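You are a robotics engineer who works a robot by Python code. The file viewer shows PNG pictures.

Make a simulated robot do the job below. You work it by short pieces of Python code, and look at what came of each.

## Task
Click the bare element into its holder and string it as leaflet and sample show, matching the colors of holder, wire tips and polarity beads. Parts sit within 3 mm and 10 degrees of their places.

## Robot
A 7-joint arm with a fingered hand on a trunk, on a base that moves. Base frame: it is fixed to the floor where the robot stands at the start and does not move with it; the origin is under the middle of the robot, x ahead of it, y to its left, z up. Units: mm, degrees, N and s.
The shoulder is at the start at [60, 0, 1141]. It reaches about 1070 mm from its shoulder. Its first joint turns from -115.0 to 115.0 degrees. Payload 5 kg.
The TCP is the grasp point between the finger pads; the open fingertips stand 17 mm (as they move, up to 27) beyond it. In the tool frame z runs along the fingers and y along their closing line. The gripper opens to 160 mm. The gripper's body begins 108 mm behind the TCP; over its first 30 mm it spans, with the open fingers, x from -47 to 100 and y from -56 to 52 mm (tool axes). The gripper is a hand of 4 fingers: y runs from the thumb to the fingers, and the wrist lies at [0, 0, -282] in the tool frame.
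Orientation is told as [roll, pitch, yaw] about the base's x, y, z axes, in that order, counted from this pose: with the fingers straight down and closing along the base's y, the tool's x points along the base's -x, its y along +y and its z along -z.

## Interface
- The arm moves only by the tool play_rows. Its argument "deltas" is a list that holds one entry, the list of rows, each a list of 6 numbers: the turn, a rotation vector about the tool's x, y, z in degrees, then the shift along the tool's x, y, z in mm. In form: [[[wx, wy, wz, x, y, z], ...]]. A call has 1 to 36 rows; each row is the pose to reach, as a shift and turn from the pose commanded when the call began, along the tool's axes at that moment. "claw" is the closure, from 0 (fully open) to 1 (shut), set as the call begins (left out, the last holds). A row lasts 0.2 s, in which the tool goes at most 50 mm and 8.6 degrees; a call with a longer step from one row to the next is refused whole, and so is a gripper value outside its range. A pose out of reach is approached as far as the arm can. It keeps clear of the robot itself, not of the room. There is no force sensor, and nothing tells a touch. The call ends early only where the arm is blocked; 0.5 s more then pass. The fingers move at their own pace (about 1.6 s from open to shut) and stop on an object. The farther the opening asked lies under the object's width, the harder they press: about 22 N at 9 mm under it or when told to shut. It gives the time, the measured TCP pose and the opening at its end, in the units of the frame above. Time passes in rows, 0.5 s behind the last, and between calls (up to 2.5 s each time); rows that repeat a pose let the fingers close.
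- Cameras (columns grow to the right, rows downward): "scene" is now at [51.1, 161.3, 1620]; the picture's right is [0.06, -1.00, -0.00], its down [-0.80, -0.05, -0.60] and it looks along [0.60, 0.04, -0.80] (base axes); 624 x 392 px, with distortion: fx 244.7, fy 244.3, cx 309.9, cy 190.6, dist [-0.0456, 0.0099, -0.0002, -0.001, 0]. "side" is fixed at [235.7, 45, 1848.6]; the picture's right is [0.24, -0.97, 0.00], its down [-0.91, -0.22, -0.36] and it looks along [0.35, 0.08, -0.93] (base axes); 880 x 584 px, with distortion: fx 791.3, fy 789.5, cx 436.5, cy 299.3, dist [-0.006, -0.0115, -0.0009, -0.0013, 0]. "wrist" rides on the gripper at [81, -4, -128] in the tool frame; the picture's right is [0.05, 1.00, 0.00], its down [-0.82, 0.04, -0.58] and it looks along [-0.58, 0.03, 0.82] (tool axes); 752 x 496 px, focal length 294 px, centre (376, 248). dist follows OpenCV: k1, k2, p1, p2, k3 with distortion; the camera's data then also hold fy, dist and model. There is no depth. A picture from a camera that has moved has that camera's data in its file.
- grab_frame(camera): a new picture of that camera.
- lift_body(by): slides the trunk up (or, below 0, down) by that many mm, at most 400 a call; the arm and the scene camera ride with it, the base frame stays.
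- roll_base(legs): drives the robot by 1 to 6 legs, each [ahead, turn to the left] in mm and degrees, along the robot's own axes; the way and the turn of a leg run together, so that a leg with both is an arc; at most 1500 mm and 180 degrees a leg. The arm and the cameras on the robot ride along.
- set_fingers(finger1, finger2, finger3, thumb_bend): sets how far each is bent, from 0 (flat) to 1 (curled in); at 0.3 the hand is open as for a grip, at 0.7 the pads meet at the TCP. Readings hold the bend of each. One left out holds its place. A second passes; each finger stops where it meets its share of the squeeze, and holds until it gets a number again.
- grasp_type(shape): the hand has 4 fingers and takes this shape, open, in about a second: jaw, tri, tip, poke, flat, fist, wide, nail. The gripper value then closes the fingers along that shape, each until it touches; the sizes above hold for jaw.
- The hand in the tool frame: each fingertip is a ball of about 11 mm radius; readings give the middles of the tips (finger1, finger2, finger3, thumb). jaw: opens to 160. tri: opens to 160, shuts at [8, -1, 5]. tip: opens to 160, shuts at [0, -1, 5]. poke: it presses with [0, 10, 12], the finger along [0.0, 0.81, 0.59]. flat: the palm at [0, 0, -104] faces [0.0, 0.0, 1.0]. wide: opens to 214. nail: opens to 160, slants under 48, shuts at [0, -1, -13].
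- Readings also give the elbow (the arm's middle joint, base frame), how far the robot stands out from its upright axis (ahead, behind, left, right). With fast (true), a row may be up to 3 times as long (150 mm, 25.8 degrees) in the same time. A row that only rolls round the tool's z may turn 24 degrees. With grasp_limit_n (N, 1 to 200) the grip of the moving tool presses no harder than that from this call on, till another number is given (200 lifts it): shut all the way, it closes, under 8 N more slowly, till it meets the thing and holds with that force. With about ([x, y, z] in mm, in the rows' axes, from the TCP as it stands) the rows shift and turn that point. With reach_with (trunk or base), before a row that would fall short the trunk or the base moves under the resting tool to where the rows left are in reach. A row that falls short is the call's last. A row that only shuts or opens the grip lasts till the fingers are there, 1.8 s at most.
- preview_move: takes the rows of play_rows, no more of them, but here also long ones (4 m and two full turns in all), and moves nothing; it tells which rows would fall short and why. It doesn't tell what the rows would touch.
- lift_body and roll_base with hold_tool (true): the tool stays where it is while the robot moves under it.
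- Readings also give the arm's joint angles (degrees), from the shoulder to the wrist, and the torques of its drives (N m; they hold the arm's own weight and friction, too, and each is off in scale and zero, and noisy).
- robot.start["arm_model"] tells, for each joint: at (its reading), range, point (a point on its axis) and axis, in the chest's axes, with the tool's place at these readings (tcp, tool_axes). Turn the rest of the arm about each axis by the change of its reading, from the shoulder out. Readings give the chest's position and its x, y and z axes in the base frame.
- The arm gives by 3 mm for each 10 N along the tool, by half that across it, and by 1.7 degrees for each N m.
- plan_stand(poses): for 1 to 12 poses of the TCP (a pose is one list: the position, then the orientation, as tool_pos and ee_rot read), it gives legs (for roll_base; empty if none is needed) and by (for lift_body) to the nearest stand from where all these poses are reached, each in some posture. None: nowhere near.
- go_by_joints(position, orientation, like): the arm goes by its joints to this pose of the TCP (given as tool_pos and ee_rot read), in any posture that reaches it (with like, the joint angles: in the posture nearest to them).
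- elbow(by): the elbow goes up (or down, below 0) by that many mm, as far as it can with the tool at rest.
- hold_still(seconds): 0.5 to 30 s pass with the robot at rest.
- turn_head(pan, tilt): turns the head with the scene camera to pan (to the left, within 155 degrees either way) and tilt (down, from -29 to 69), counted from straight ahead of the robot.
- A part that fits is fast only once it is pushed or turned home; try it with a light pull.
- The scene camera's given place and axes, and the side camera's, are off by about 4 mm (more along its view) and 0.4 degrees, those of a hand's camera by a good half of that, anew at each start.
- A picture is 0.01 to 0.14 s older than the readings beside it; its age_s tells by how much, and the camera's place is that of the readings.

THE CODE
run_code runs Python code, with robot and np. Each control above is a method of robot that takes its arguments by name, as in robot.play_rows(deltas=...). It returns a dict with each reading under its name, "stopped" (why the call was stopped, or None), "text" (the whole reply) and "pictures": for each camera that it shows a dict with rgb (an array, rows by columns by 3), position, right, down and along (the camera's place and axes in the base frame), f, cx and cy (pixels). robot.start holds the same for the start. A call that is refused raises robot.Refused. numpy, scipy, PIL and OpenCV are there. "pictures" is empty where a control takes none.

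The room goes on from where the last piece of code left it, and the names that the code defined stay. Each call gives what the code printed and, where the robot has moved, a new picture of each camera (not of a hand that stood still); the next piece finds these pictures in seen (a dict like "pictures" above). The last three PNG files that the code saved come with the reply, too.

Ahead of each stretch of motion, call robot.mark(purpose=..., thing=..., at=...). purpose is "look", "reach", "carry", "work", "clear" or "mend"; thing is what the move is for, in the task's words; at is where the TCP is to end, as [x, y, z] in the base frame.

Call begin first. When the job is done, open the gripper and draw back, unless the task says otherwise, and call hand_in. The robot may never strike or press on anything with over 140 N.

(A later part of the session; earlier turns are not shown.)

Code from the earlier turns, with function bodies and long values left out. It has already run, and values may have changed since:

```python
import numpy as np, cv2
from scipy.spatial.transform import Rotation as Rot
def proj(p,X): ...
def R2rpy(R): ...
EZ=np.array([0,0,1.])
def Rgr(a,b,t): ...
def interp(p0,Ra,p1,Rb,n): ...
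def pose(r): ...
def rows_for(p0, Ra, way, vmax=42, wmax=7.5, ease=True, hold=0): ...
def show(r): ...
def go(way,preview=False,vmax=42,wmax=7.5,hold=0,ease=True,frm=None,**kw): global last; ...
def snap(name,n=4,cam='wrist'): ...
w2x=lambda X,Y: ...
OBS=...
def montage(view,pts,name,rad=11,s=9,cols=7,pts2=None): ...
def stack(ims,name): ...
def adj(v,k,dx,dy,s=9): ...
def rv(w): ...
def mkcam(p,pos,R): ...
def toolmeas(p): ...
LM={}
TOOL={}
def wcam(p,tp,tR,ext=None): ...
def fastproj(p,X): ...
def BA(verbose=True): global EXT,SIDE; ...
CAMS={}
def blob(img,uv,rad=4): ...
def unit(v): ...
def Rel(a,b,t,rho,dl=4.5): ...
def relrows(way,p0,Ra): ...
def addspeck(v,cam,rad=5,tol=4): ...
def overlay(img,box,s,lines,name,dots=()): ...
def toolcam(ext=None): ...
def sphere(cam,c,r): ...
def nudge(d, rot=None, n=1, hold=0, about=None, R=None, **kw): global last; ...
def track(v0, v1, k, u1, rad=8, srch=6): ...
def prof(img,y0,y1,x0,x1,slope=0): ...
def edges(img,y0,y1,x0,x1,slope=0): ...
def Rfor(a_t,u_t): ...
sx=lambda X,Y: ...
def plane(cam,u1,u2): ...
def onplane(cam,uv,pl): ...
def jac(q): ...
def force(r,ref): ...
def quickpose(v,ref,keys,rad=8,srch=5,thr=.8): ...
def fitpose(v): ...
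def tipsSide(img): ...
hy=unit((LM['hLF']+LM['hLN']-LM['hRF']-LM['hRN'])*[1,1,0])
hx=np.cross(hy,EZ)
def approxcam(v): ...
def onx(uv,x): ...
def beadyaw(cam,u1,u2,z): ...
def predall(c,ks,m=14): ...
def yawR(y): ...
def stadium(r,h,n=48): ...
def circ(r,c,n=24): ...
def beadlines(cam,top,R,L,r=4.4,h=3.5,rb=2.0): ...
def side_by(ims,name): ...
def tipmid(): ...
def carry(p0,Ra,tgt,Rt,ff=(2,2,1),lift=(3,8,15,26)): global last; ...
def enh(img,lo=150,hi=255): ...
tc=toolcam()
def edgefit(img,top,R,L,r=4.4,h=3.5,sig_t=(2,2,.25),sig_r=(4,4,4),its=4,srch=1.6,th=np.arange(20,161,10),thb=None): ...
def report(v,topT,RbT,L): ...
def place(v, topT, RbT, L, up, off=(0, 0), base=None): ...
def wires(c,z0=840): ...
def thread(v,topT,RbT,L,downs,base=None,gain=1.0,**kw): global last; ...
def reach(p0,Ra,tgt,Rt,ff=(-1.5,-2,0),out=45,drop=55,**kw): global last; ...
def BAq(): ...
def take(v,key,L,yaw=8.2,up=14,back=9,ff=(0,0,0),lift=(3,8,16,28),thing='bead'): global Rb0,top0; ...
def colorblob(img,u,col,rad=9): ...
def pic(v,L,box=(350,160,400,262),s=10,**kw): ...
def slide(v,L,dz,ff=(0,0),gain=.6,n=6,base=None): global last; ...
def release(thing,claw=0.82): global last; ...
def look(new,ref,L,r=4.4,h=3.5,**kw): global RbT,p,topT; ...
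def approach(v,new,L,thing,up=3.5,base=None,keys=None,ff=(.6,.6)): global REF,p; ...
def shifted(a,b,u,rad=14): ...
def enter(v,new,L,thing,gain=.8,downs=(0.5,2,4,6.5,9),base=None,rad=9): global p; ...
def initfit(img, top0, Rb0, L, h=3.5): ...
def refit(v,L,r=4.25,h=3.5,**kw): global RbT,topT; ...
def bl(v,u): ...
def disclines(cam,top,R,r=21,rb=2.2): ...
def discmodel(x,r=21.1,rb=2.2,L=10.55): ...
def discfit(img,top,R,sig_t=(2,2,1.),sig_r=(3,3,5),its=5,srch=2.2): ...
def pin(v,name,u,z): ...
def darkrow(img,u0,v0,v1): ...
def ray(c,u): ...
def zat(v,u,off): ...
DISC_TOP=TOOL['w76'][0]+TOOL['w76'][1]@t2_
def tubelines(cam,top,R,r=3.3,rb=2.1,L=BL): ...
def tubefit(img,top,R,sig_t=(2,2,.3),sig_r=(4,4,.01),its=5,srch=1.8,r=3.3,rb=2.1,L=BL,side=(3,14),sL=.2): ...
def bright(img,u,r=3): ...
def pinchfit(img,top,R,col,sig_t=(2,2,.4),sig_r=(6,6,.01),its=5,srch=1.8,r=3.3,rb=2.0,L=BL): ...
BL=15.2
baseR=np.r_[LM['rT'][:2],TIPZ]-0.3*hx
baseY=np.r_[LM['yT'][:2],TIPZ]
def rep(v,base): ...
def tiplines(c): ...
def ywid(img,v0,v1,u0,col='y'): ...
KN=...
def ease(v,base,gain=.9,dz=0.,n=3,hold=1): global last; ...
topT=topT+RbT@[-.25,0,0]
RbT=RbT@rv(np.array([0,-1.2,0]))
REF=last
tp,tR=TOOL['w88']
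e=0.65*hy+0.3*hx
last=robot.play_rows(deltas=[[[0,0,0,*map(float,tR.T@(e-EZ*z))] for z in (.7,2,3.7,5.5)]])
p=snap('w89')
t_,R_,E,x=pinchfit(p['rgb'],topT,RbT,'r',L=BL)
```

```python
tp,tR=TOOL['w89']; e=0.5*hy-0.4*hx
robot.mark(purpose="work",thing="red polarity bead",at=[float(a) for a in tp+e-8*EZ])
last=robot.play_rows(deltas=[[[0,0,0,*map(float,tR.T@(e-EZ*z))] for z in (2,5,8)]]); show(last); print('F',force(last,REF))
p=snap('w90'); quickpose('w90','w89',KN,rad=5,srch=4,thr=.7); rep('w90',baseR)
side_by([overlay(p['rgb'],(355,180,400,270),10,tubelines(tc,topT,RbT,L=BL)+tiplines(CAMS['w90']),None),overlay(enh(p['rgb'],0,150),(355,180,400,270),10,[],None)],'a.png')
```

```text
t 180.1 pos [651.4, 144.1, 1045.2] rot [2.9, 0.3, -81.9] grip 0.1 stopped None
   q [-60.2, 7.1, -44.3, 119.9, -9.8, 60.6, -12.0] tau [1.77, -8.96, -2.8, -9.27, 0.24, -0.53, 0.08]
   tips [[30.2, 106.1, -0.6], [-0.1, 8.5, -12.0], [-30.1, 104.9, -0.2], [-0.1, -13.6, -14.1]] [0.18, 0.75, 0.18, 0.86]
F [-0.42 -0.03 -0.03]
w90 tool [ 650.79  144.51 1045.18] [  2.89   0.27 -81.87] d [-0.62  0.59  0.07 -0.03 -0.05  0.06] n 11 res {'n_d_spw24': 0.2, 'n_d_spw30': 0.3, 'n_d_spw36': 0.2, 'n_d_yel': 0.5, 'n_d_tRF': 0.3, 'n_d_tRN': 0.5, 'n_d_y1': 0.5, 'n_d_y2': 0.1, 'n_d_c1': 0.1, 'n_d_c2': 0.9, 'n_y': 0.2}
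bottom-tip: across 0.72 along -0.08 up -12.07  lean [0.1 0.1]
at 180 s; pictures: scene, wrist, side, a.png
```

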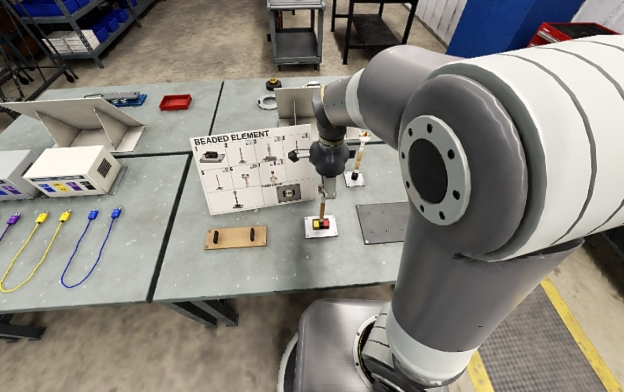

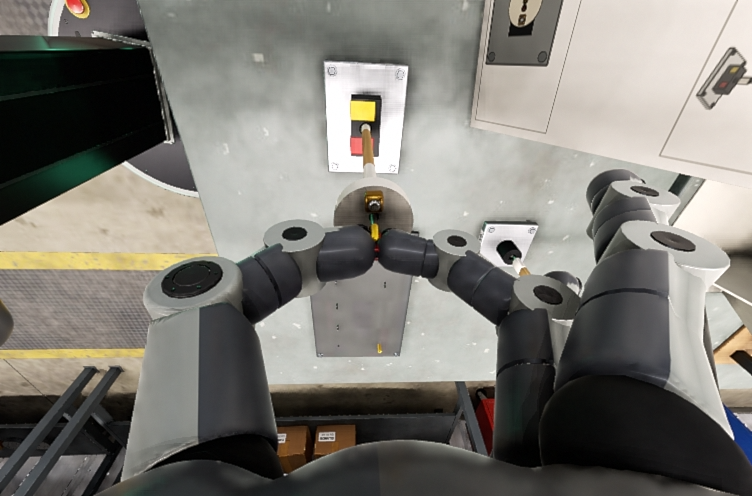

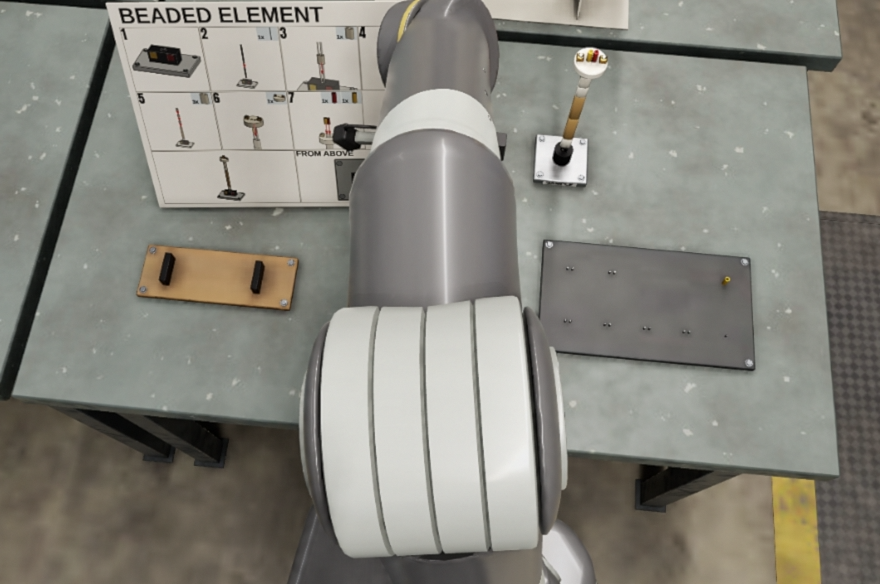

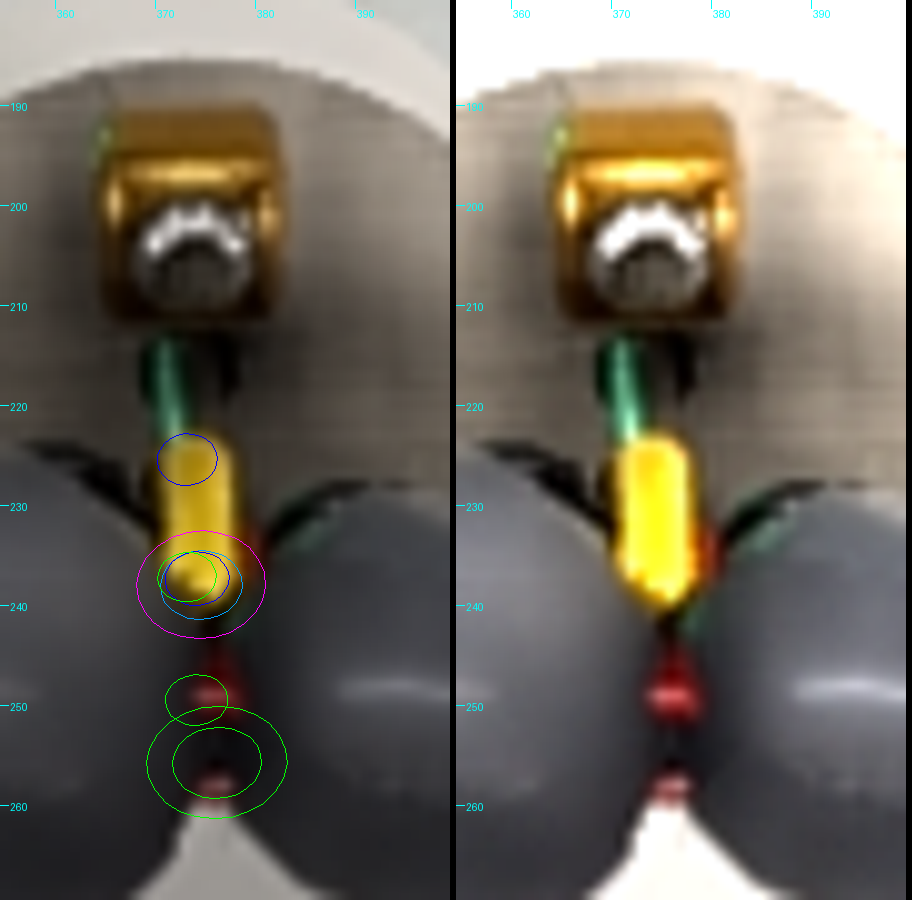

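```python
release("red polarity bead",claw=0.87)
p=snap('w91'); quickpose('w91','w90',KN,rad=5,srch=4,thr=.7); c=CAMS['w91']; p0,Ra=TOOL['w91']
tt=Ra.T@(np.r_[baseR[:2],DISC_TOP[2]+BL]-p0)
side_by([overlay(p['rgb'],(350,180,405,270),10,tubelines(tc,tt,Ra.T@yawR(8.3),L=BL)+tiplines(c),None),overlay(enh(p['rgb'],0,200),(350,180,405,270),10,[],None)],'a.png')
```

```text
t 182.1 pos [650.1, 144.3, 1046.2] rot [2.8, 0.5, -81.9] grip 20.0 stopped None
   q [-60.7, 6.7, -44.2, 120.1, -10.3, 60.5, -11.2] tau [0.37, -9.66, -2.64, -8.97, 0.06, -0.5, 0.12]
   tips [[29.6, 123.7, -14.1], [-0.2, 21.1, -10.4], [-30.0, 124.9, -14.5], [-0.2, -23.5, -13.3]] [0.02, 0.7, 0.01, 0.55]
w91 tool [ 650.42  144.82 1045.42] [  2.89   0.27 -81.87] d [ 0.16 -0.25 -0.72 -0.13 -0.1   0.07] n 11 res {'n_d_spw24': 0.3, 'n_d_spw30': 0.5, 'n_d_spw36': 0.3, 'n_d_yel': 0.5, 'n_d_tRF': 0.3, 'n_d_tRN': 0.4, 'n_d_y1': 0.6, 'n_d_y2': 0.3, 'n_d_c1': 0.3, 'n_d_c2': 1.0, 'n_y': 0.3}
at 182 s; pictures: scene, wrist, side, a.png
```

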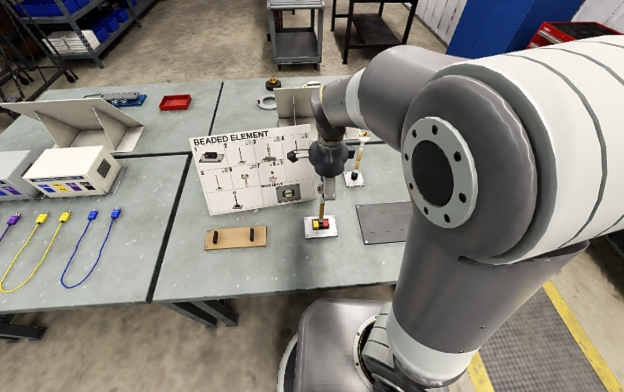

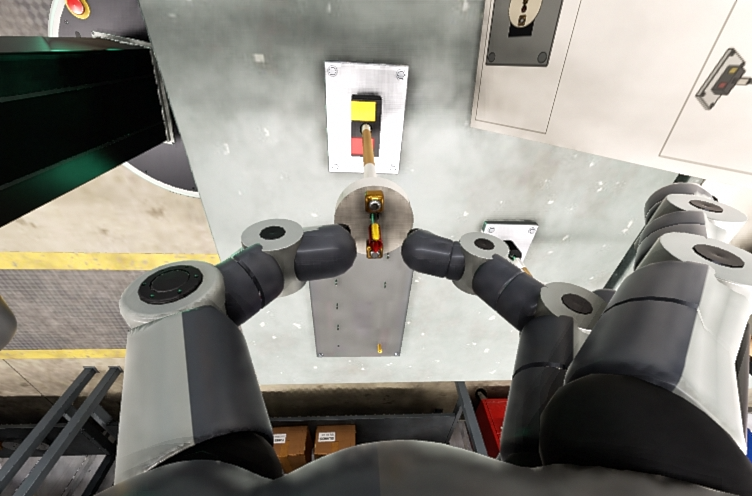

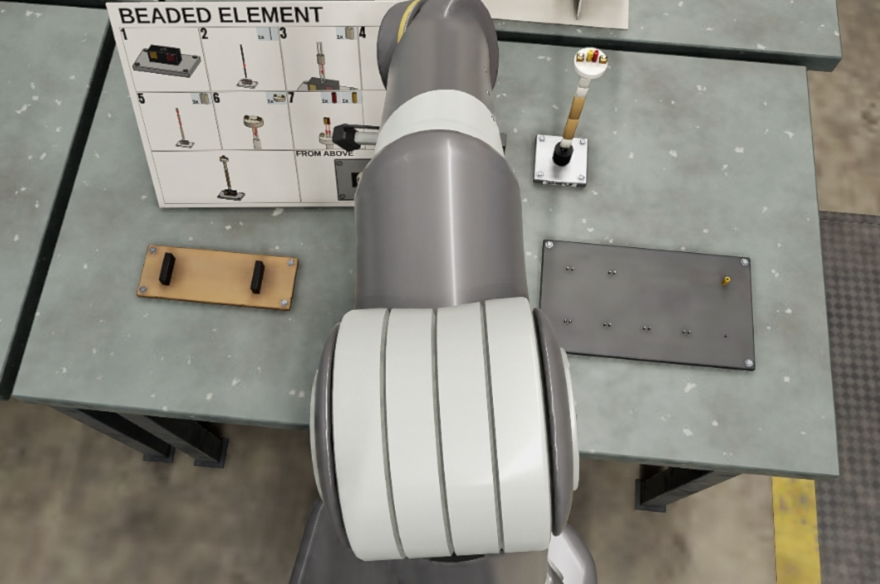

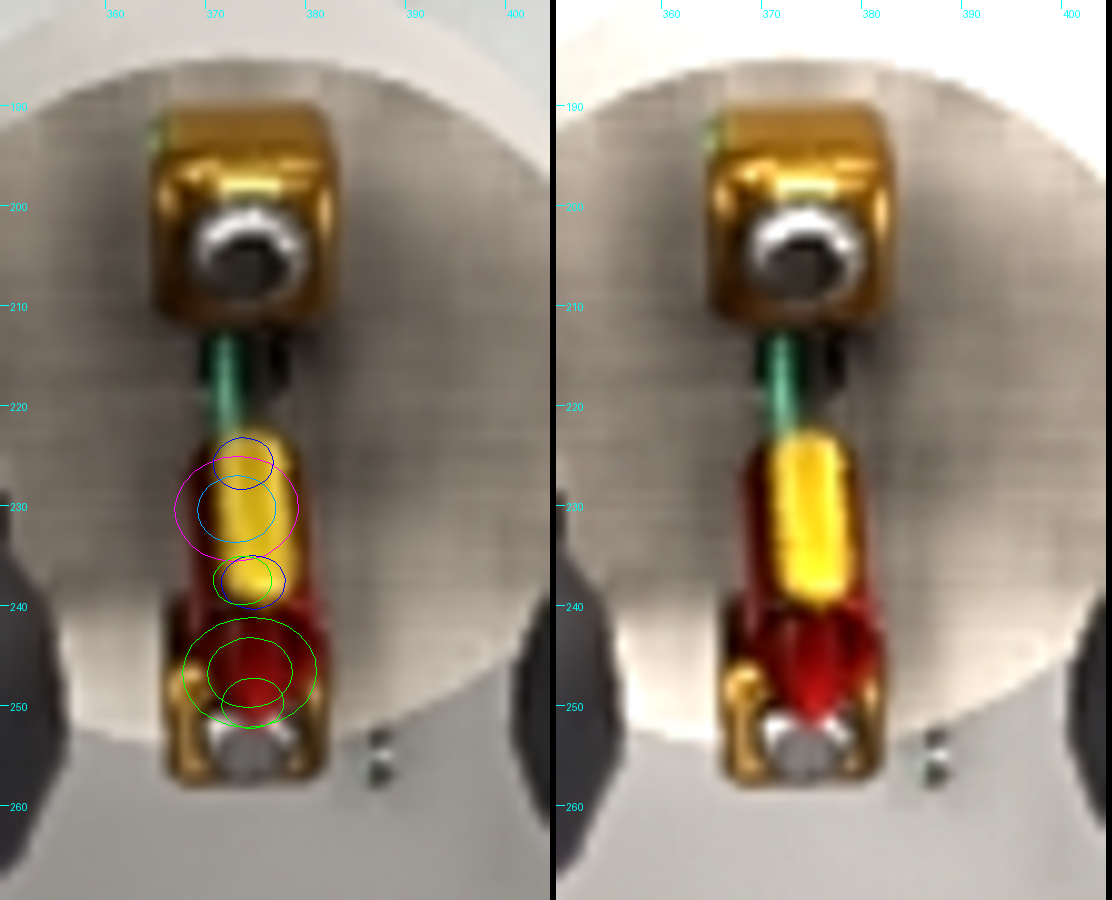

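```python
def reach2(p0,Ra,tgt,Rt,ff=(0,0,0),**kw):
    global last
    t2=np.array(tgt)+ff; c1=p0-hy*100+[0,0,25]; c2=t2+[0,0,120]
    s=np.linspace(0,1,400)[:,None]; Bz=(1-s)**3*p0+3*(1-s)**2*s*c1+3*(1-s)*s*s*c2+s**3*t2
    Lc=np.r_[0,np.cumsum(np.linalg.norm(np.diff(Bz,axis=0),axis=1))]
    n=int(np.ceil(Lc[-1]/44))+3; v=np.ones(n); v[0]=.35; v[1]=.75; v[-1]=.2; v[-2]=.45; v[-3]=.75; u=np.cumsum(v)/v.sum()
    w=np.degrees(Rot.from_matrix(Ra.T@Rt).as_rotvec()); rows=[]
    for x in u:
        P=np.array([np.interp(x*Lc[-1],Lc,Bz[:,i]) for i in range(3)]); rows.append([float(a) for a in np.r_[w*min(1,x*1.2),Ra.T@(P-p0)]])
    last=robot.play_rows(deltas=[rows+[rows[-1]]],**kw); show(last)
    if 'short' in last['text'] or last['stopped']: print(last['text'])
RN3=Rel(-hy,hx,0,0,3.3); PCN=np.array([-0.3,0.,-13.3]); yelW=np.array([744.65,-253.1,823.7])
tgt=np.array([yelW[0],yelW[1],831.])-RN3@PCN
robot.mark(purpose="reach",thing="yellow polarity bead",at=[float(a) for a in tgt])
reach2(p0,Ra,tgt,RN3,ff=(0.5,0,0.),claw=0.85); REF=last
p=snap('w92'); c=approxcam('w92'); print(tgt)
pr=predall(c,['yel','tRF','tRN','pw4a','pw4b','sq1','sq2','pt2a','pt2b','pw3a','pw3b']); print(pr)
montage('w92',pr,'a.png')
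```

```text
t 185.9 pos [744.2, -252.7, 817.7] rot [3.2, 0.2, -81.6] grip 23.6 stopped None
   q [3.3, 47.3, -31.8, 102.1, 29.5, 46.1, -79.4] tau [1.14, -20.58, -7.05, -6.24, 0.31, -0.15, 0.06]
   tips [[29.6, 123.7, -14.1], [0.0, 22.9, -11.7], [-30.0, 124.9, -14.5], [0.4, -23.5, -14.1]] [0.02, 0.69, 0.01, 0.55]
[ 745.36 -252.69  817.72]
{'yel': array([379.62, 244.44]), 'tRF': array([434.32, 273.12]), 'tRN': array([171.79, 271.21]), 'pw4a': array([182.83, 104.12]), 'pw4b': array([188.12, 122.89]), 'sq1': array([181.06, 323.58]), 'sq2': array([328.47, 330.31])}
at 186 s; pictures: scene, wrist, side, a.png
```

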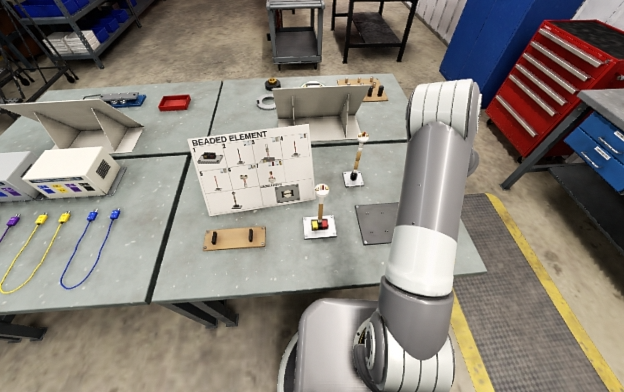

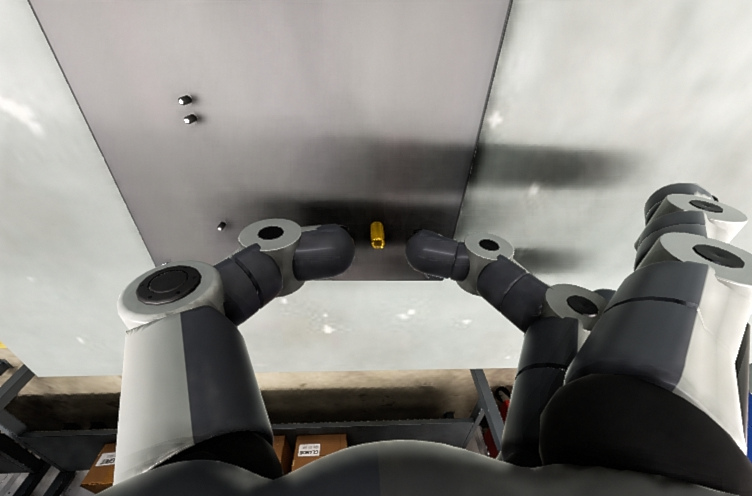

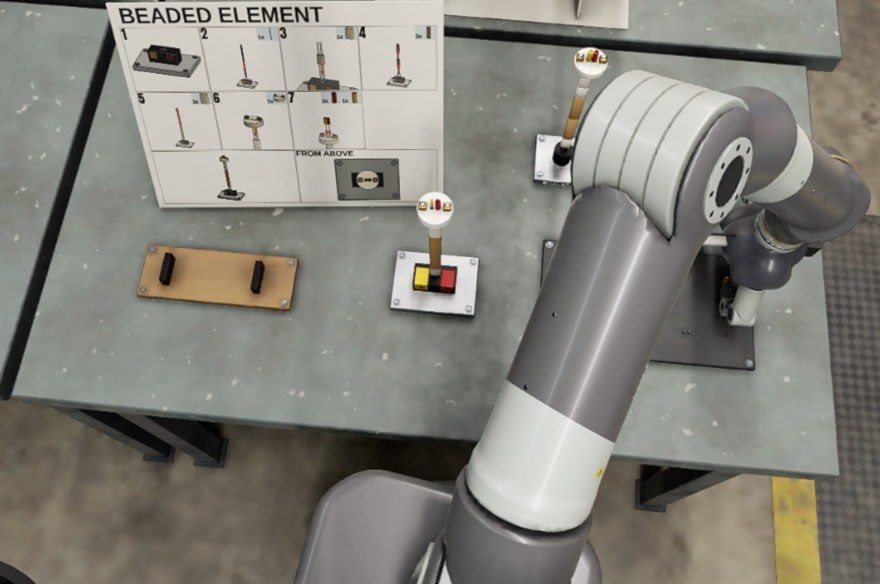

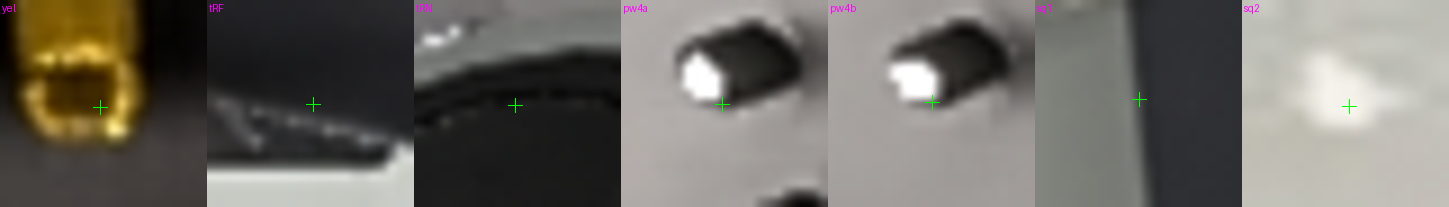

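```python
img=p['rgb']
OBS['w92']={'yel':(377.4,242.7),'pw4a':bright(img,(181,101)),'pw4b':bright(img,(186,120.5)),'sq2':bright(img,(327.5,329),5)}; fitpose('w92'); p0,Ra=TOOL['w92']
t_,R_,E,x=tubefit(img,Ra.T@(yelW-p0),Ra.T@yawR(8.3),sig_r=(1,1,.01),L=BL); yelW=p0+Ra@t_; print(x,yelW)
KY=['pw4a','pw4b','sq2',pin('w92','sq3',bright(img,(221,226)),814.6),pin('w92','sq4',bright(img,(496,119),6),800.8),pin('w92','sq5',bright(img,(406,316),6),800.8)]
goal=np.array([yelW[0],yelW[1],821.2]); d=goal-(p0+Ra@PCN); print(d)
robot.mark(purpose="reach",thing="yellow polarity bead",at=[float(a) for a in p0+d])
rows=[[0,0,0,*map(float,Ra.T@(d*s))] for s in ([.5,.5,.35],[.75,.75,.75],[.75,.75,1])]
last=robot.play_rows(deltas=[rows]); show(last); print('F',force(last,REF))
p=snap('w93'); quickpose('w93','w92',KY,rad=6,srch=5,thr=.7); p0,Ra=TOOL['w93']
t_,R_,E,x=tubefit(p['rgb'],Ra.T@(yelW-p0),Ra.T@yawR(8.3),sig_r=(1,1,.01),L=BL); e=Ra@(PCN-t_); print(x,'top in tool',t_,'pinch-bead',e@hx,e@hy,e[2])
side_by([overlay(enh(p['rgb'],0,170),(335,210,425,280),10,tubelines(tc,t_,R_,L=BL),None,dots=[(fastproj(tc,PCN)[0],(0,255,255))])],'a.png')
```

```text
w92 tool [ 745.31 -252.42  817.81] [  3.15   0.25 -81.65] d [ 0.99 -0.6   0.51  0.01  0.04  0.02] n 4 res {'yel': 0.5, 'pw4a': 0.2, 'pw4b': 0.2, 'sq2': 0.2}
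[-0.12 -0.23  0.02  0.69 -0.56 -0.    0.07 -0.07  0.04] [ 744.57 -253.34  823.72]
[-0.07 -0.47 -9.89]
t 186.9 pos [746.6, -252.1, 807.5] rot [3.1, 0.2, -81.6] grip 23.5 stopped None
   q [3.8, 48.4, -31.0, 101.7, 30.3, 45.1, -79.4] tau [0.94, -20.28, -7.38, -6.22, 0.44, -0.27, 0.12]
   tips [[29.6, 123.7, -14.1], [0.0, 22.9, -11.7], [-30.0, 124.9, -14.5], [0.4, -23.5, -14.1]] [0.02, 0.69, 0.01, 0.55]
F [-0.56  0.3   0.96]
w93 tool [ 746.1  -251.65  807.56] [  3.15   0.3  -81.63] d [-0.06 -0.28  0.44  0.03  0.02 -0.  ] n 6 res {'pw4a': 0.2, 'pw4b': 0.2, 'sq2': 0.2, 'sq3': 0.2, 'sq4': 0.1, 'sq5': 0.1}
[ 0.14  0.14 -0.01  0.42 -0.2  -0.   -0.08 -0.24  0.01] top in tool [ -1.22  -0.74 -16.22] pinch-bead 0.8924152984503044 0.9374554495004336 -2.870921965164085
at 187 s; pictures: scene, wrist, side, a.png
```

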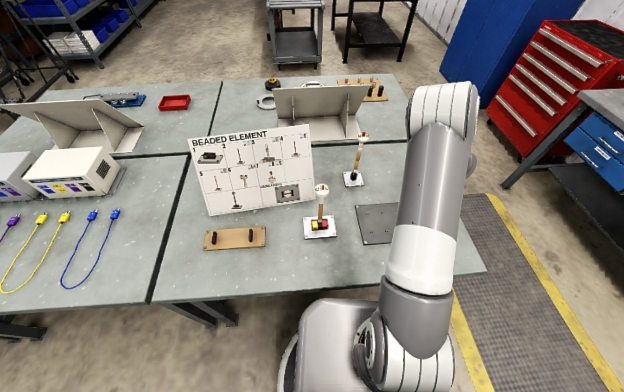

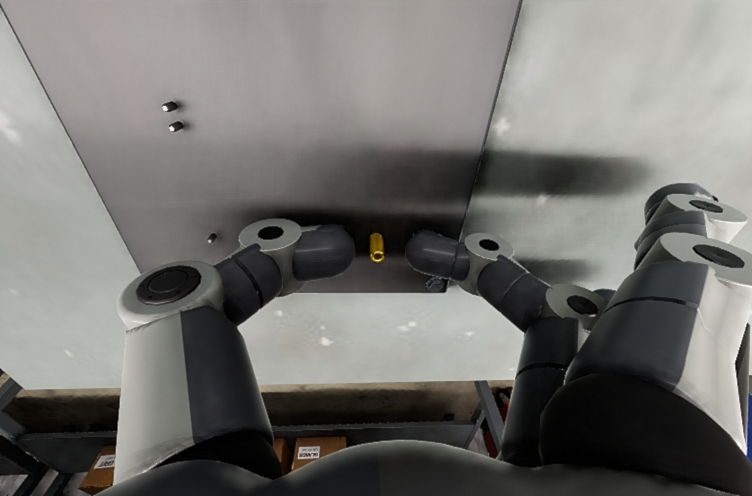

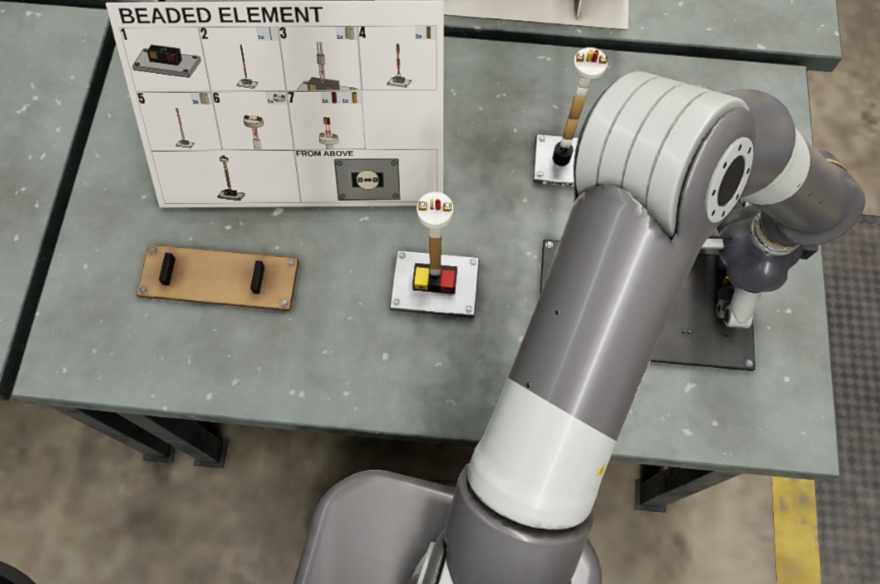

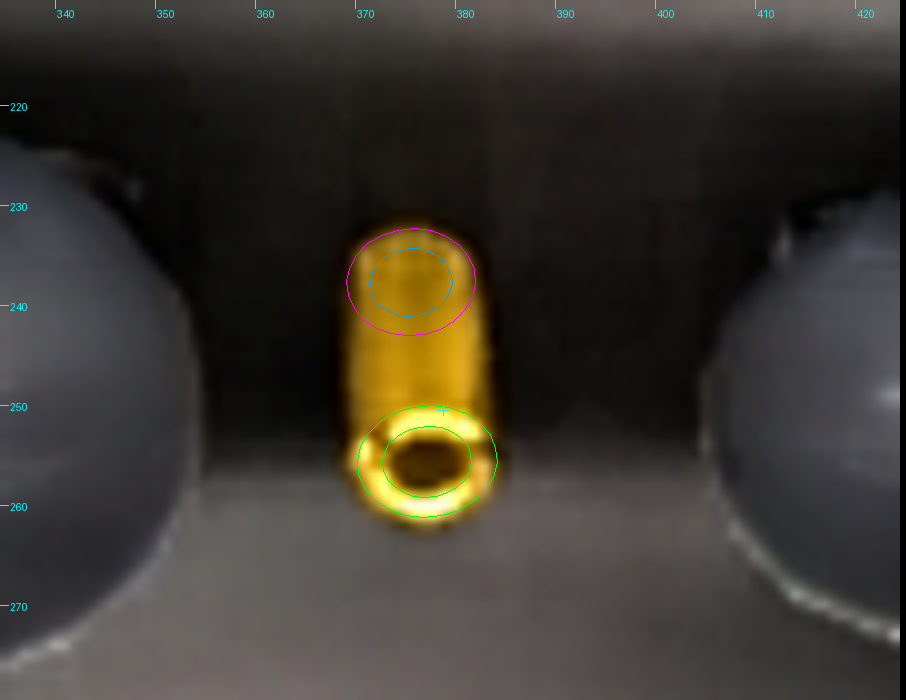

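```python
nudge(-0.3*hy-0.6*EZ,n=1,hold=4,claw=1,grasp_limit_n=3,R=Ra); print('F',force(last,REF))
p=snap('w94'); quickpose('w94','w93',KY,rad=6,srch=5,thr=.7); p0,Ra=TOOL['w94']
top0,Rb0,E,x=pinchfit(p['rgb'],Ra.T@(yelW-p0),Ra.T@yawR(8.3),'y',L=BL); print(x,top0,(Ra@Rb0)[:,2]@np.c_[hx,hy]*57.3)
side_by([overlay(enh(p['rgb'],0,170),(345,215,415,275),10,tubelines(tc,top0,Rb0,L=BL),None,dots=[(e,(255,255,255)) for e in E]),overlay(enh(p['rgb'],0,170),(345,215,415,275),10,[],None)],'a.png')
```

```text
t 189.2 pos [747.4, -252.4, 807.3] rot [3.2, 0.1, -81.6] grip 2.8 stopped None
   q [3.9, 48.5, -30.9, 101.6, 30.4, 45.1, -79.4] tau [0.77, -20.63, -7.55, -6.48, 0.25, -0.13, 0.13]
   tips [[30.3, 111.0, -4.3], [-0.4, 9.9, -11.2], [-29.7, 112.0, -4.4], [0.5, -15.6, -14.3]] [0.14, 0.74, 0.13, 0.87]
F [ 0.1   0.05 -0.63]
w94 tool [ 746.75 -252.09  807.09] [  3.23   0.25 -81.59] d [-0.16 -0.27  0.27  0.04  0.01  0.03] n 6 res {'pw4a': 0.2, 'pw4b': 0.1, 'sq2': 0.3, 'sq3': 0.1, 'sq4': 0.2, 'sq5': 0.0}
[ 0.    0.65  0.07 -1.8   1.42 -0.    0.15  0.07] [ -0.2   -1.39 -16.8 ] [1.41 1.8 ]
at 189 s; pictures: scene, wrist, side, a.png
```

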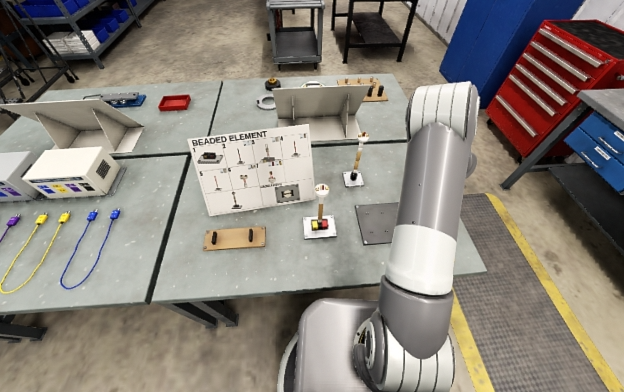

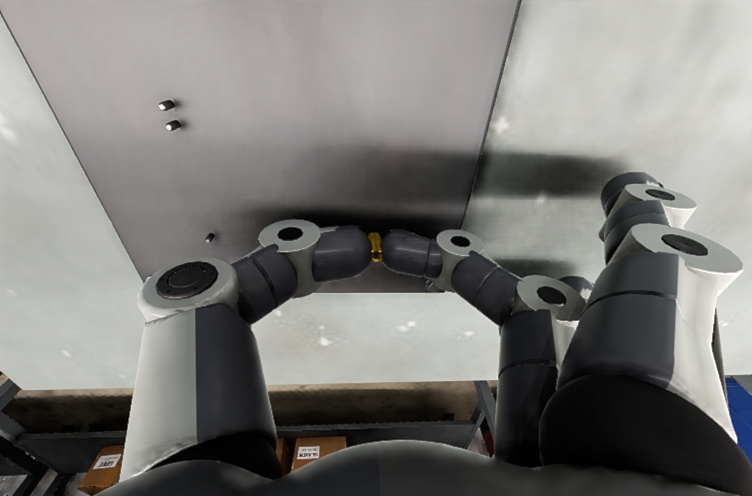

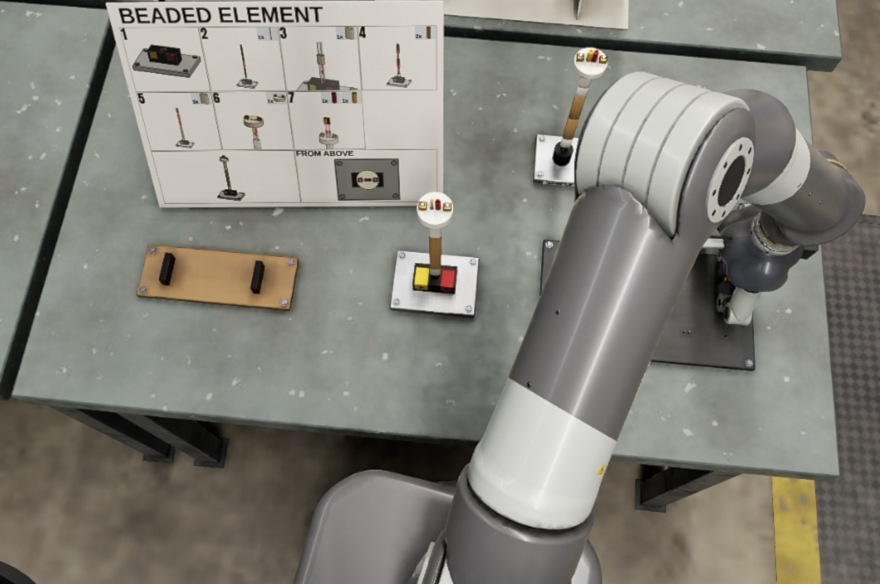

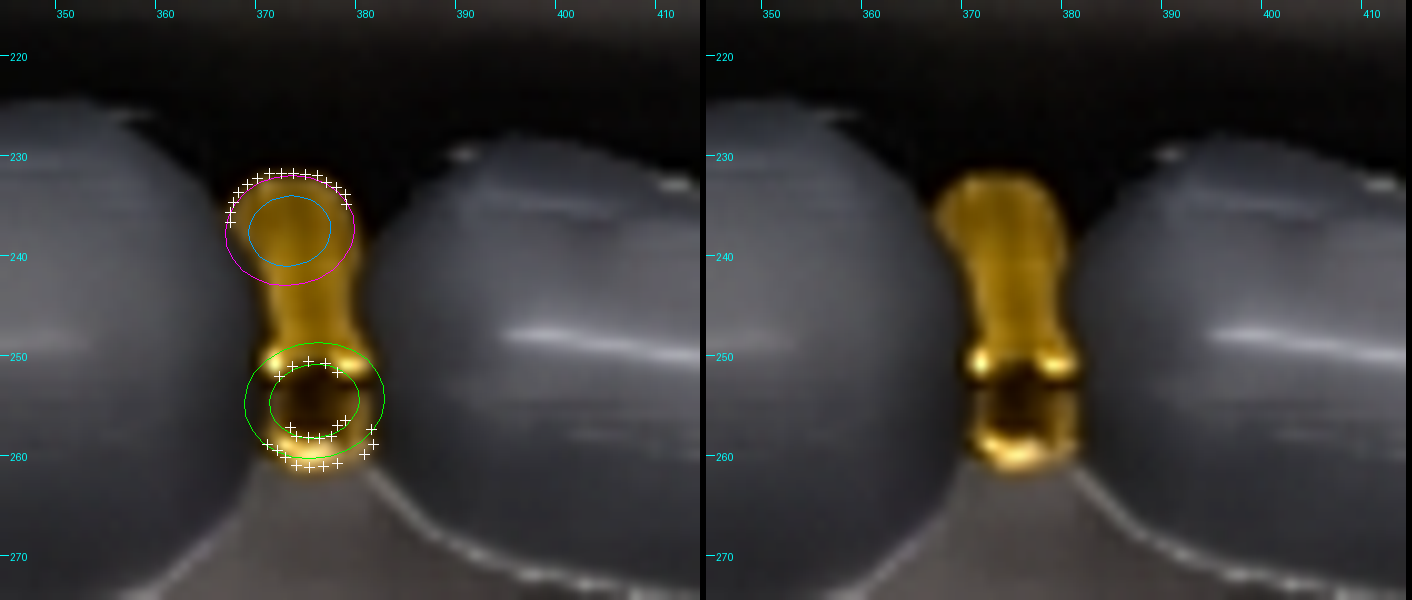

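```python
Rb0=Ra.T@yawR(8.3)@rv(np.array([0,.8,0])); top0=top0+Rb0@[0,-.3,0]
tgt,Rt=place('w94',top0,Rb0,BL,12,off=(0,-7),base=baseY); print(tgt,R2rpy(Rt)); tgtY=tgt.copy()
robot.mark(purpose="carry",thing="yellow polarity bead",at=[float(a) for a in tgt]); carry(p0,Ra,tgt,Rt,ff=np.array([0,0,0.]),lift=(3,8,16,30))
p=snap('w95'); quickpose('w95','w85',KN,rad=5,srch=4,thr=.7)
topT,RbT,E,x=pinchfit(p['rgb'],top0,Rb0,'y',L=BL); print(x); rep('w95',baseY); print('actual-planned',TOOL['w95'][0]-tgt)
side_by([overlay(p['rgb'],(355,175,400,270),10,tubelines(tc,topT,RbT,L=BL)+tiplines(CAMS['w95']),None,dots=[(e,(255,255,255)) for e in E]),overlay(p['rgb'],(355,175,400,270),10,[],None)],'a.png')
```

```text
[ 650.34  143.89 1069.04] [  4.03   0.25 -81.59]
t 193.2 pos [650.0, 147.1, 1071.3] rot [4.0, 0.0, -81.6] grip 2.5 stopped None
   q [-58.6, 3.4, -40.6, 118.8, -15.0, 63.4, -8.6] tau [1.07, -8.73, -2.47, -9.24, 0.04, -0.29, 0.12]
   tips [[30.3, 111.0, -4.3], [-0.4, 9.9, -11.2], [-29.9, 111.0, -5.3], [0.5, -15.6, -14.3]] [0.14, 0.74, 0.14, 0.87]
w95 tool [ 649.76  147.03 1070.81] [  3.97   0.06 -81.66] d [ 0.29  0.3  -0.52  0.04  0.01  0.01] n 11 res {'n_d_spw24': 0.1, 'n_d_spw30': 0.3, 'n_d_spw36': 0.1, 'n_d_tRF': 0.1, 'n_d_tRN': 0.3, 'n_d_y1': 0.5, 'n_d_y2': 0.2, 'n_d_c1': 0.3, 'n_d_c2': 0.2, 'n_s': 0.6, 'n_y': 0.6}
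[-0.02 -0.13  0.03 -1.56 -0.06 -0.    0.04 -0.25]
bottom-tip: across -0.12 along -4.35 up 13.81  lean [-0.   1.7]
actual-planned [-0.57  3.14  1.77]
at 193 s; pictures: scene, wrist, side, a.png
```

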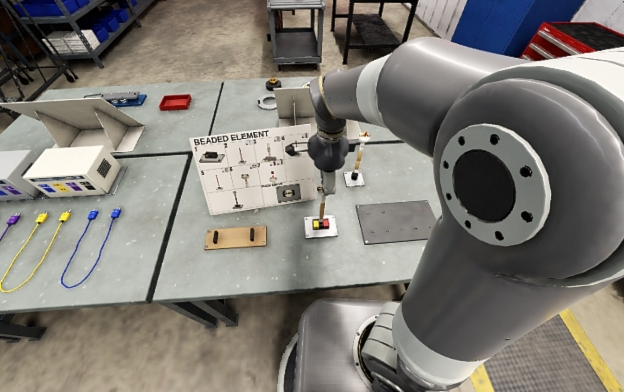

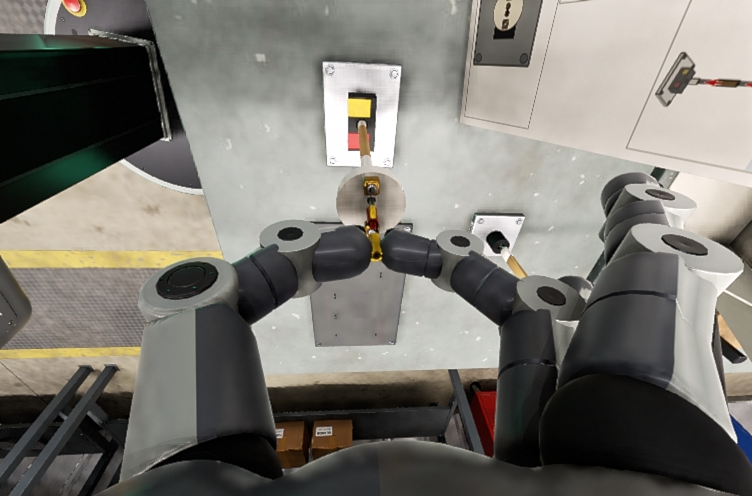

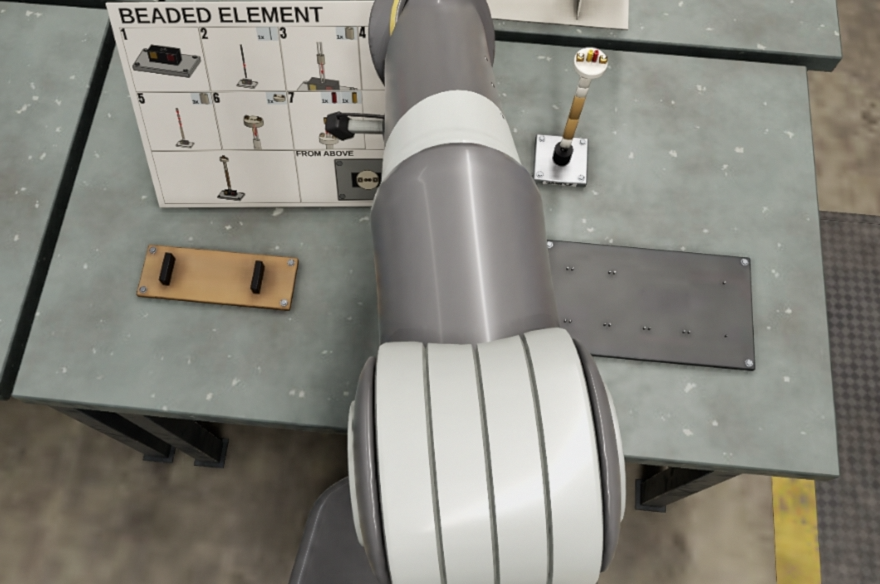

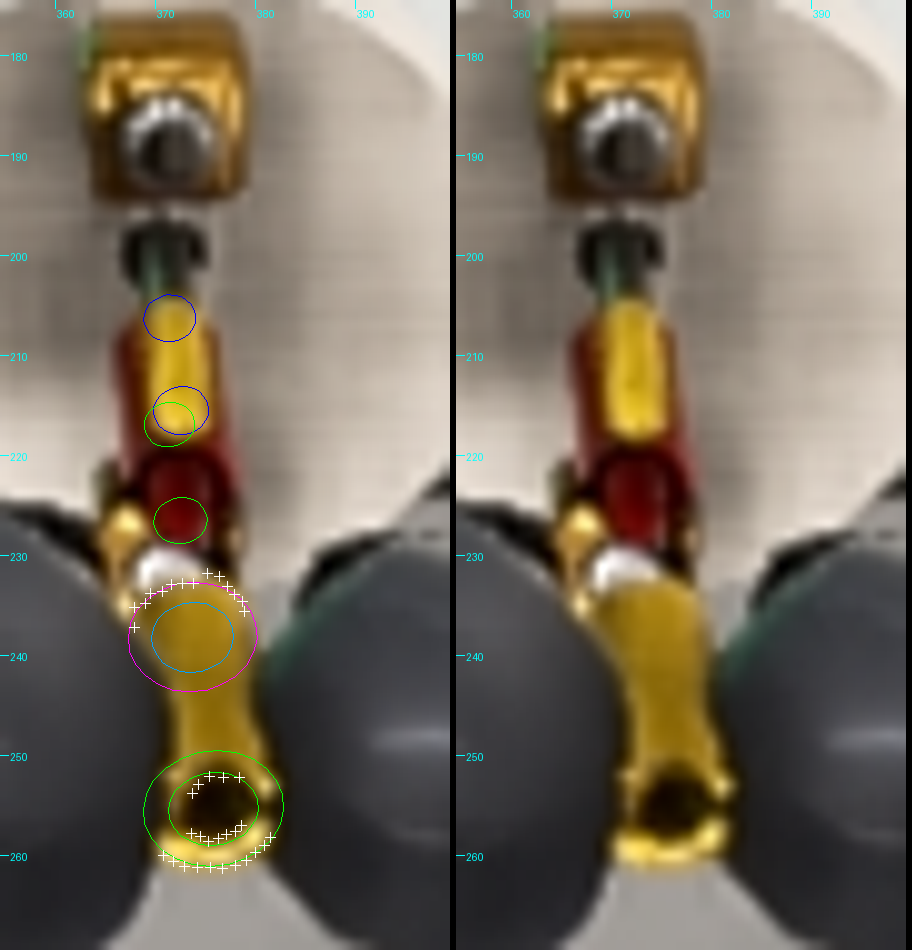

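```python
img=p['rgb']; print(proj(CAMS['w95'],LM['yT']),ywid(img,207,216,372))
OBS['w95']['yT']=(ywid(img,207,216,372),211.4); OBS['w95'].pop('n_y',None); OBS['w95'].pop('n_s',None); fitpose('w95'); rep('w95',baseY)
KM=[pin('w95','m_'+k,u,LM[k][2]) for k,u in list(OBS['w95'].items()) if k.startswith('n_d')]+[pin('w95','m_s',(371.2,188.2),1047.5),pin('w95','m_y',(372.0,205.5),1047.),pin('w95','m_t',(371.,177.),1039.)]
tp,tR=TOOL['w95']; e=baseY-(tp+tR@(topT-RbT[:,2]*BL)); dz=-e[2]-3.4-1.0; e[2]=0; e+=np.array([0.3,3.5,0])
robot.mark(purpose="carry",thing="yellow polarity bead",at=[float(a) for a in tp+e-[0.3,3.5,dz+1]])
rows=[[0,0,0,*map(float,tR.T@(e*a-EZ*dz*b))] for a,b in ((.35,.08),(.75,.25),(1,.5),(1,.78),(1,1))]
last=robot.play_rows(deltas=[rows]); show(last); REF=last
p=snap('w96'); quickpose('w96','w95',KM,rad=5,srch=4,thr=.7); rep('w96',baseY)
side_by([overlay(p['rgb'],(355,180,400,270),10,tubelines(tc,topT,RbT,L=BL)+tiplines(CAMS['w96']),None),overlay(p['rgb'],(355,180,400,270),10,[],None)],'a.png')
```

```text
[372.11 211.51] 372.2668863261945
w95 tool [ 649.69  146.98 1070.89] [  3.98   0.07 -81.66] d [ 0.21  0.25 -0.44  0.05 -0.01  0.  ] n 10 res {'n_d_spw24': 0.1, 'n_d_spw30': 0.3, 'n_d_spw36': 0.1, 'n_d_tRF': 0.1, 'n_d_tRN': 0.3, 'n_d_y1': 0.5, 'n_d_y2': 0.2, 'n_d_c1': 0.3, 'n_d_c2': 0.2, 'yT': 0.0}
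bottom-tip: across -0.20 along -4.39 up 13.89  lean [-0.   1.7]
t 194.5 pos [652.2, 151.9, 1059.2] rot [3.9, 0.2, -81.7] grip 2.5 stopped None
   q [-58.1, 5.1, -40.2, 119.2, -12.7, 61.6, -9.1] tau [0.82, -9.93, -1.74, -9.58, -0.1, -0.41, 0.1]
   tips [[30.3, 111.0, -4.3], [-0.4, 9.9, -11.2], [-29.9, 111.0, -5.3], [0.5, -15.6, -14.3]] [0.14, 0.74, 0.14, 0.87]
w96 tool [ 651.71  152.23 1059.18] [  3.84   0.37 -81.68] d [-0.61  0.18  0.17  0.13  0.03  0.05] n 12 res {'m_n_d_spw24': 0.0, 'm_n_d_spw30': 0.2, 'm_n_d_spw36': 0.1, 'm_n_d_tRF': 0.2, 'm_n_d_tRN': 0.1, 'm_n_d_y1': 0.1, 'm_n_d_y2': 0.1, 'm_n_d_c1': 0.2, 'm_n_d_c2': 0.2, 'm_s': 0.6, 'm_y': 0.2, 'm_t': 4.8}
bottom-tip: across 2.56 along 0.50 up 2.18  lean [0.1 1.4]
at 195 s; pictures: scene, wrist, side, a.png
```

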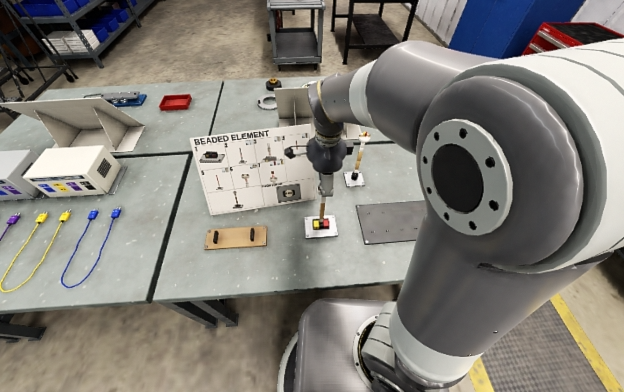

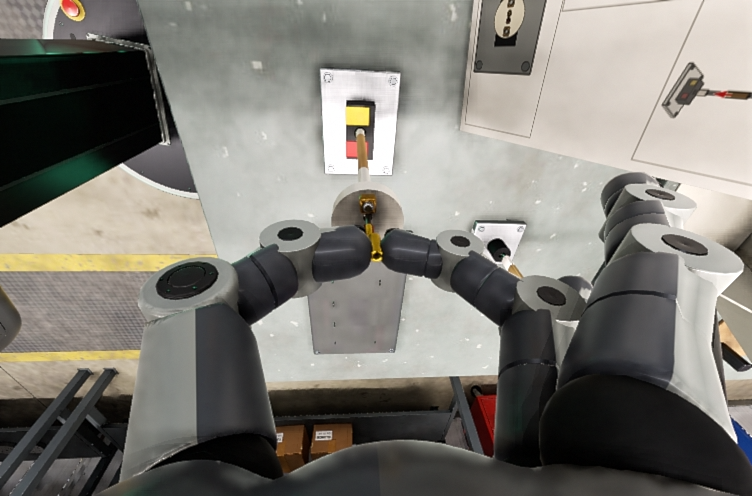

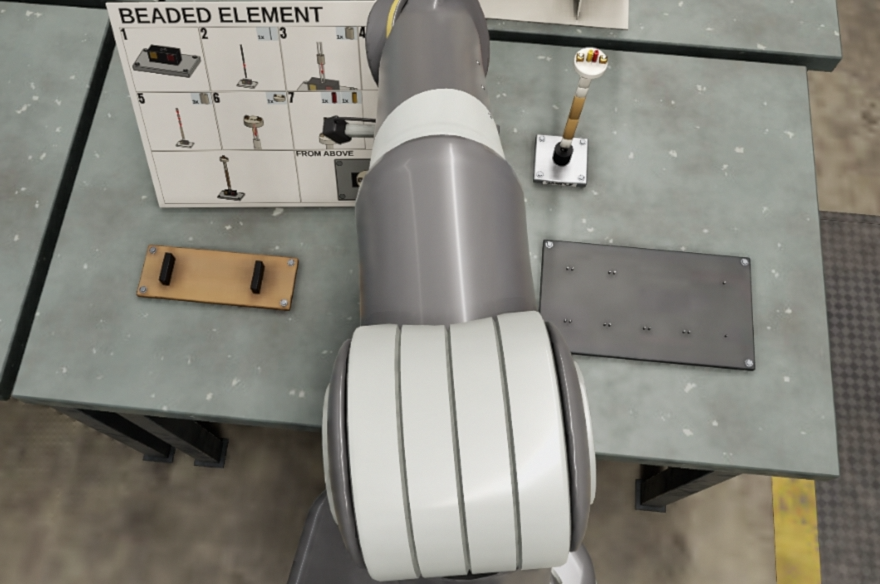

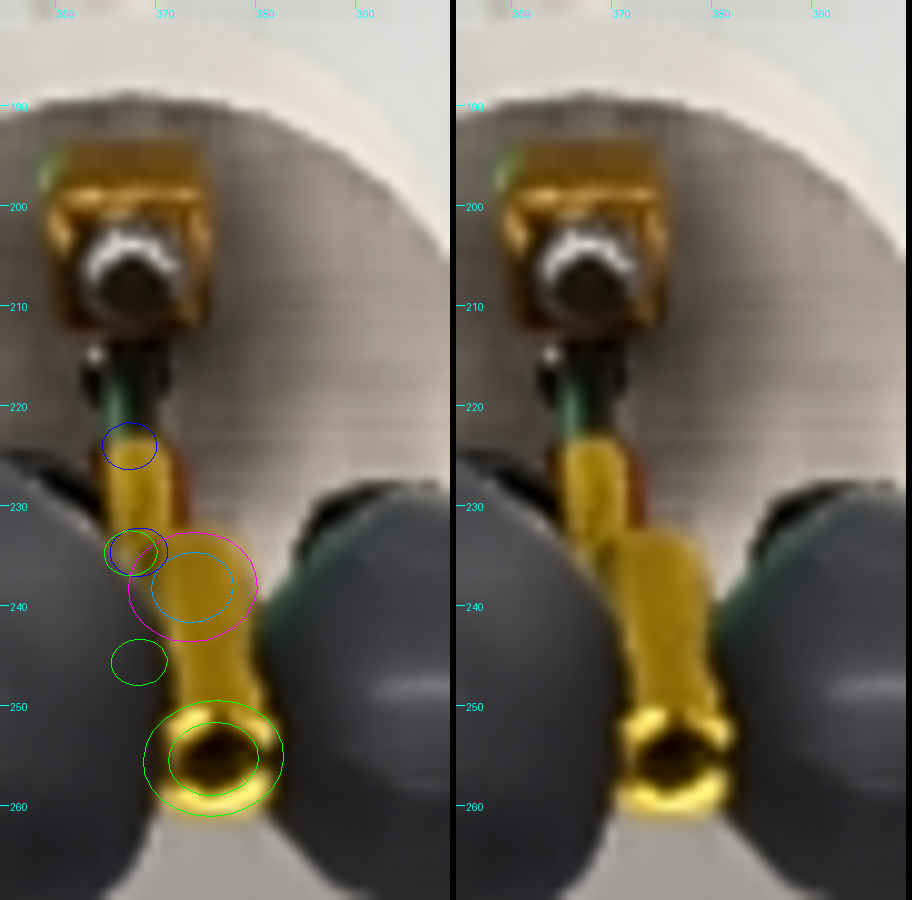

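```python
KM.remove('m_t'); OBS['w96'].pop('m_t'); fitpose('w96'); rep('w96',baseY)
tp,tR=TOOL['w96']; e=-1.7*hx-0.2*hy
robot.mark(purpose="carry",thing="yellow polarity bead",at=[float(a) for a in tp-2.4*hx])
last=robot.play_rows(deltas=[[[0,0,0,*map(float,tR.T@(e*a))] for a in (.5,1)]]); show(last)
p=snap('w97'); quickpose('w97','w96',KM,rad=5,srch=4,thr=.7); rep('w97',baseY)
side_by([overlay(p['rgb'],(355,180,400,270),10,tubelines(tc,topT,RbT,L=BL)+tiplines(CAMS['w97']),None),overlay(p['rgb'],(355,180,400,270),10,[],None)],'a.png')
```

```text
w96 tool [ 651.55  152.33 1059.12] [  3.87   0.35 -81.67] d [-0.78  0.29  0.11  0.11  0.    0.05] n 11 res {'m_n_d_spw24': 0.1, 'm_n_d_spw30': 0.1, 'm_n_d_spw36': 0.1, 'm_n_d_tRF': 0.2, 'm_n_d_tRN': 0.1, 'm_n_d_y1': 0.1, 'm_n_d_y2': 0.1, 'm_n_d_c1': 0.1, 'm_n_d_c2': 0.2, 'm_s': 0.2, 'm_y': 0.2}
bottom-tip: across 2.40 along 0.63 up 2.12  lean [0.1 1.5]
t 196.0 pos [649.0, 152.1, 1059.5] rot [3.9, 0.3, -81.5] grip 2.5 stopped None
   q [-58.5, 4.4, -40.1, 119.8, -13.3, 61.3, -8.2] tau [1.27, -9.32, -2.7, -9.55, 0.19, -0.18, 0.03]
   tips [[30.3, 111.0, -4.3], [-0.4, 9.9, -11.2], [-29.9, 111.0, -5.3], [0.5, -15.6, -14.3]] [0.14, 0.74, 0.14, 0.87]
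w97 tool [ 647.77  152.73 1059.34] [  3.96   0.34 -81.61] d [-0.44 -0.17  0.45  0.08 -0.08 -0.01] n 11 res {'m_n_d_spw24': 0.1, 'm_n_d_spw30': 0.2, 'm_n_d_spw36': 0.1, 'm_n_d_tRF': 0.2, 'm_n_d_tRN': 0.2, 'm_n_d_y1': 0.1, 'm_n_d_y2': 0.2, 'm_n_d_c1': 0.5, 'm_n_d_c2': 0.7, 'm_s': 0.3, 'm_y': 0.3}
bottom-tip: across -1.27 along 1.57 up 2.34  lean [0.  1.5]
at 196 s; pictures: scene, wrist, side, a.png
```

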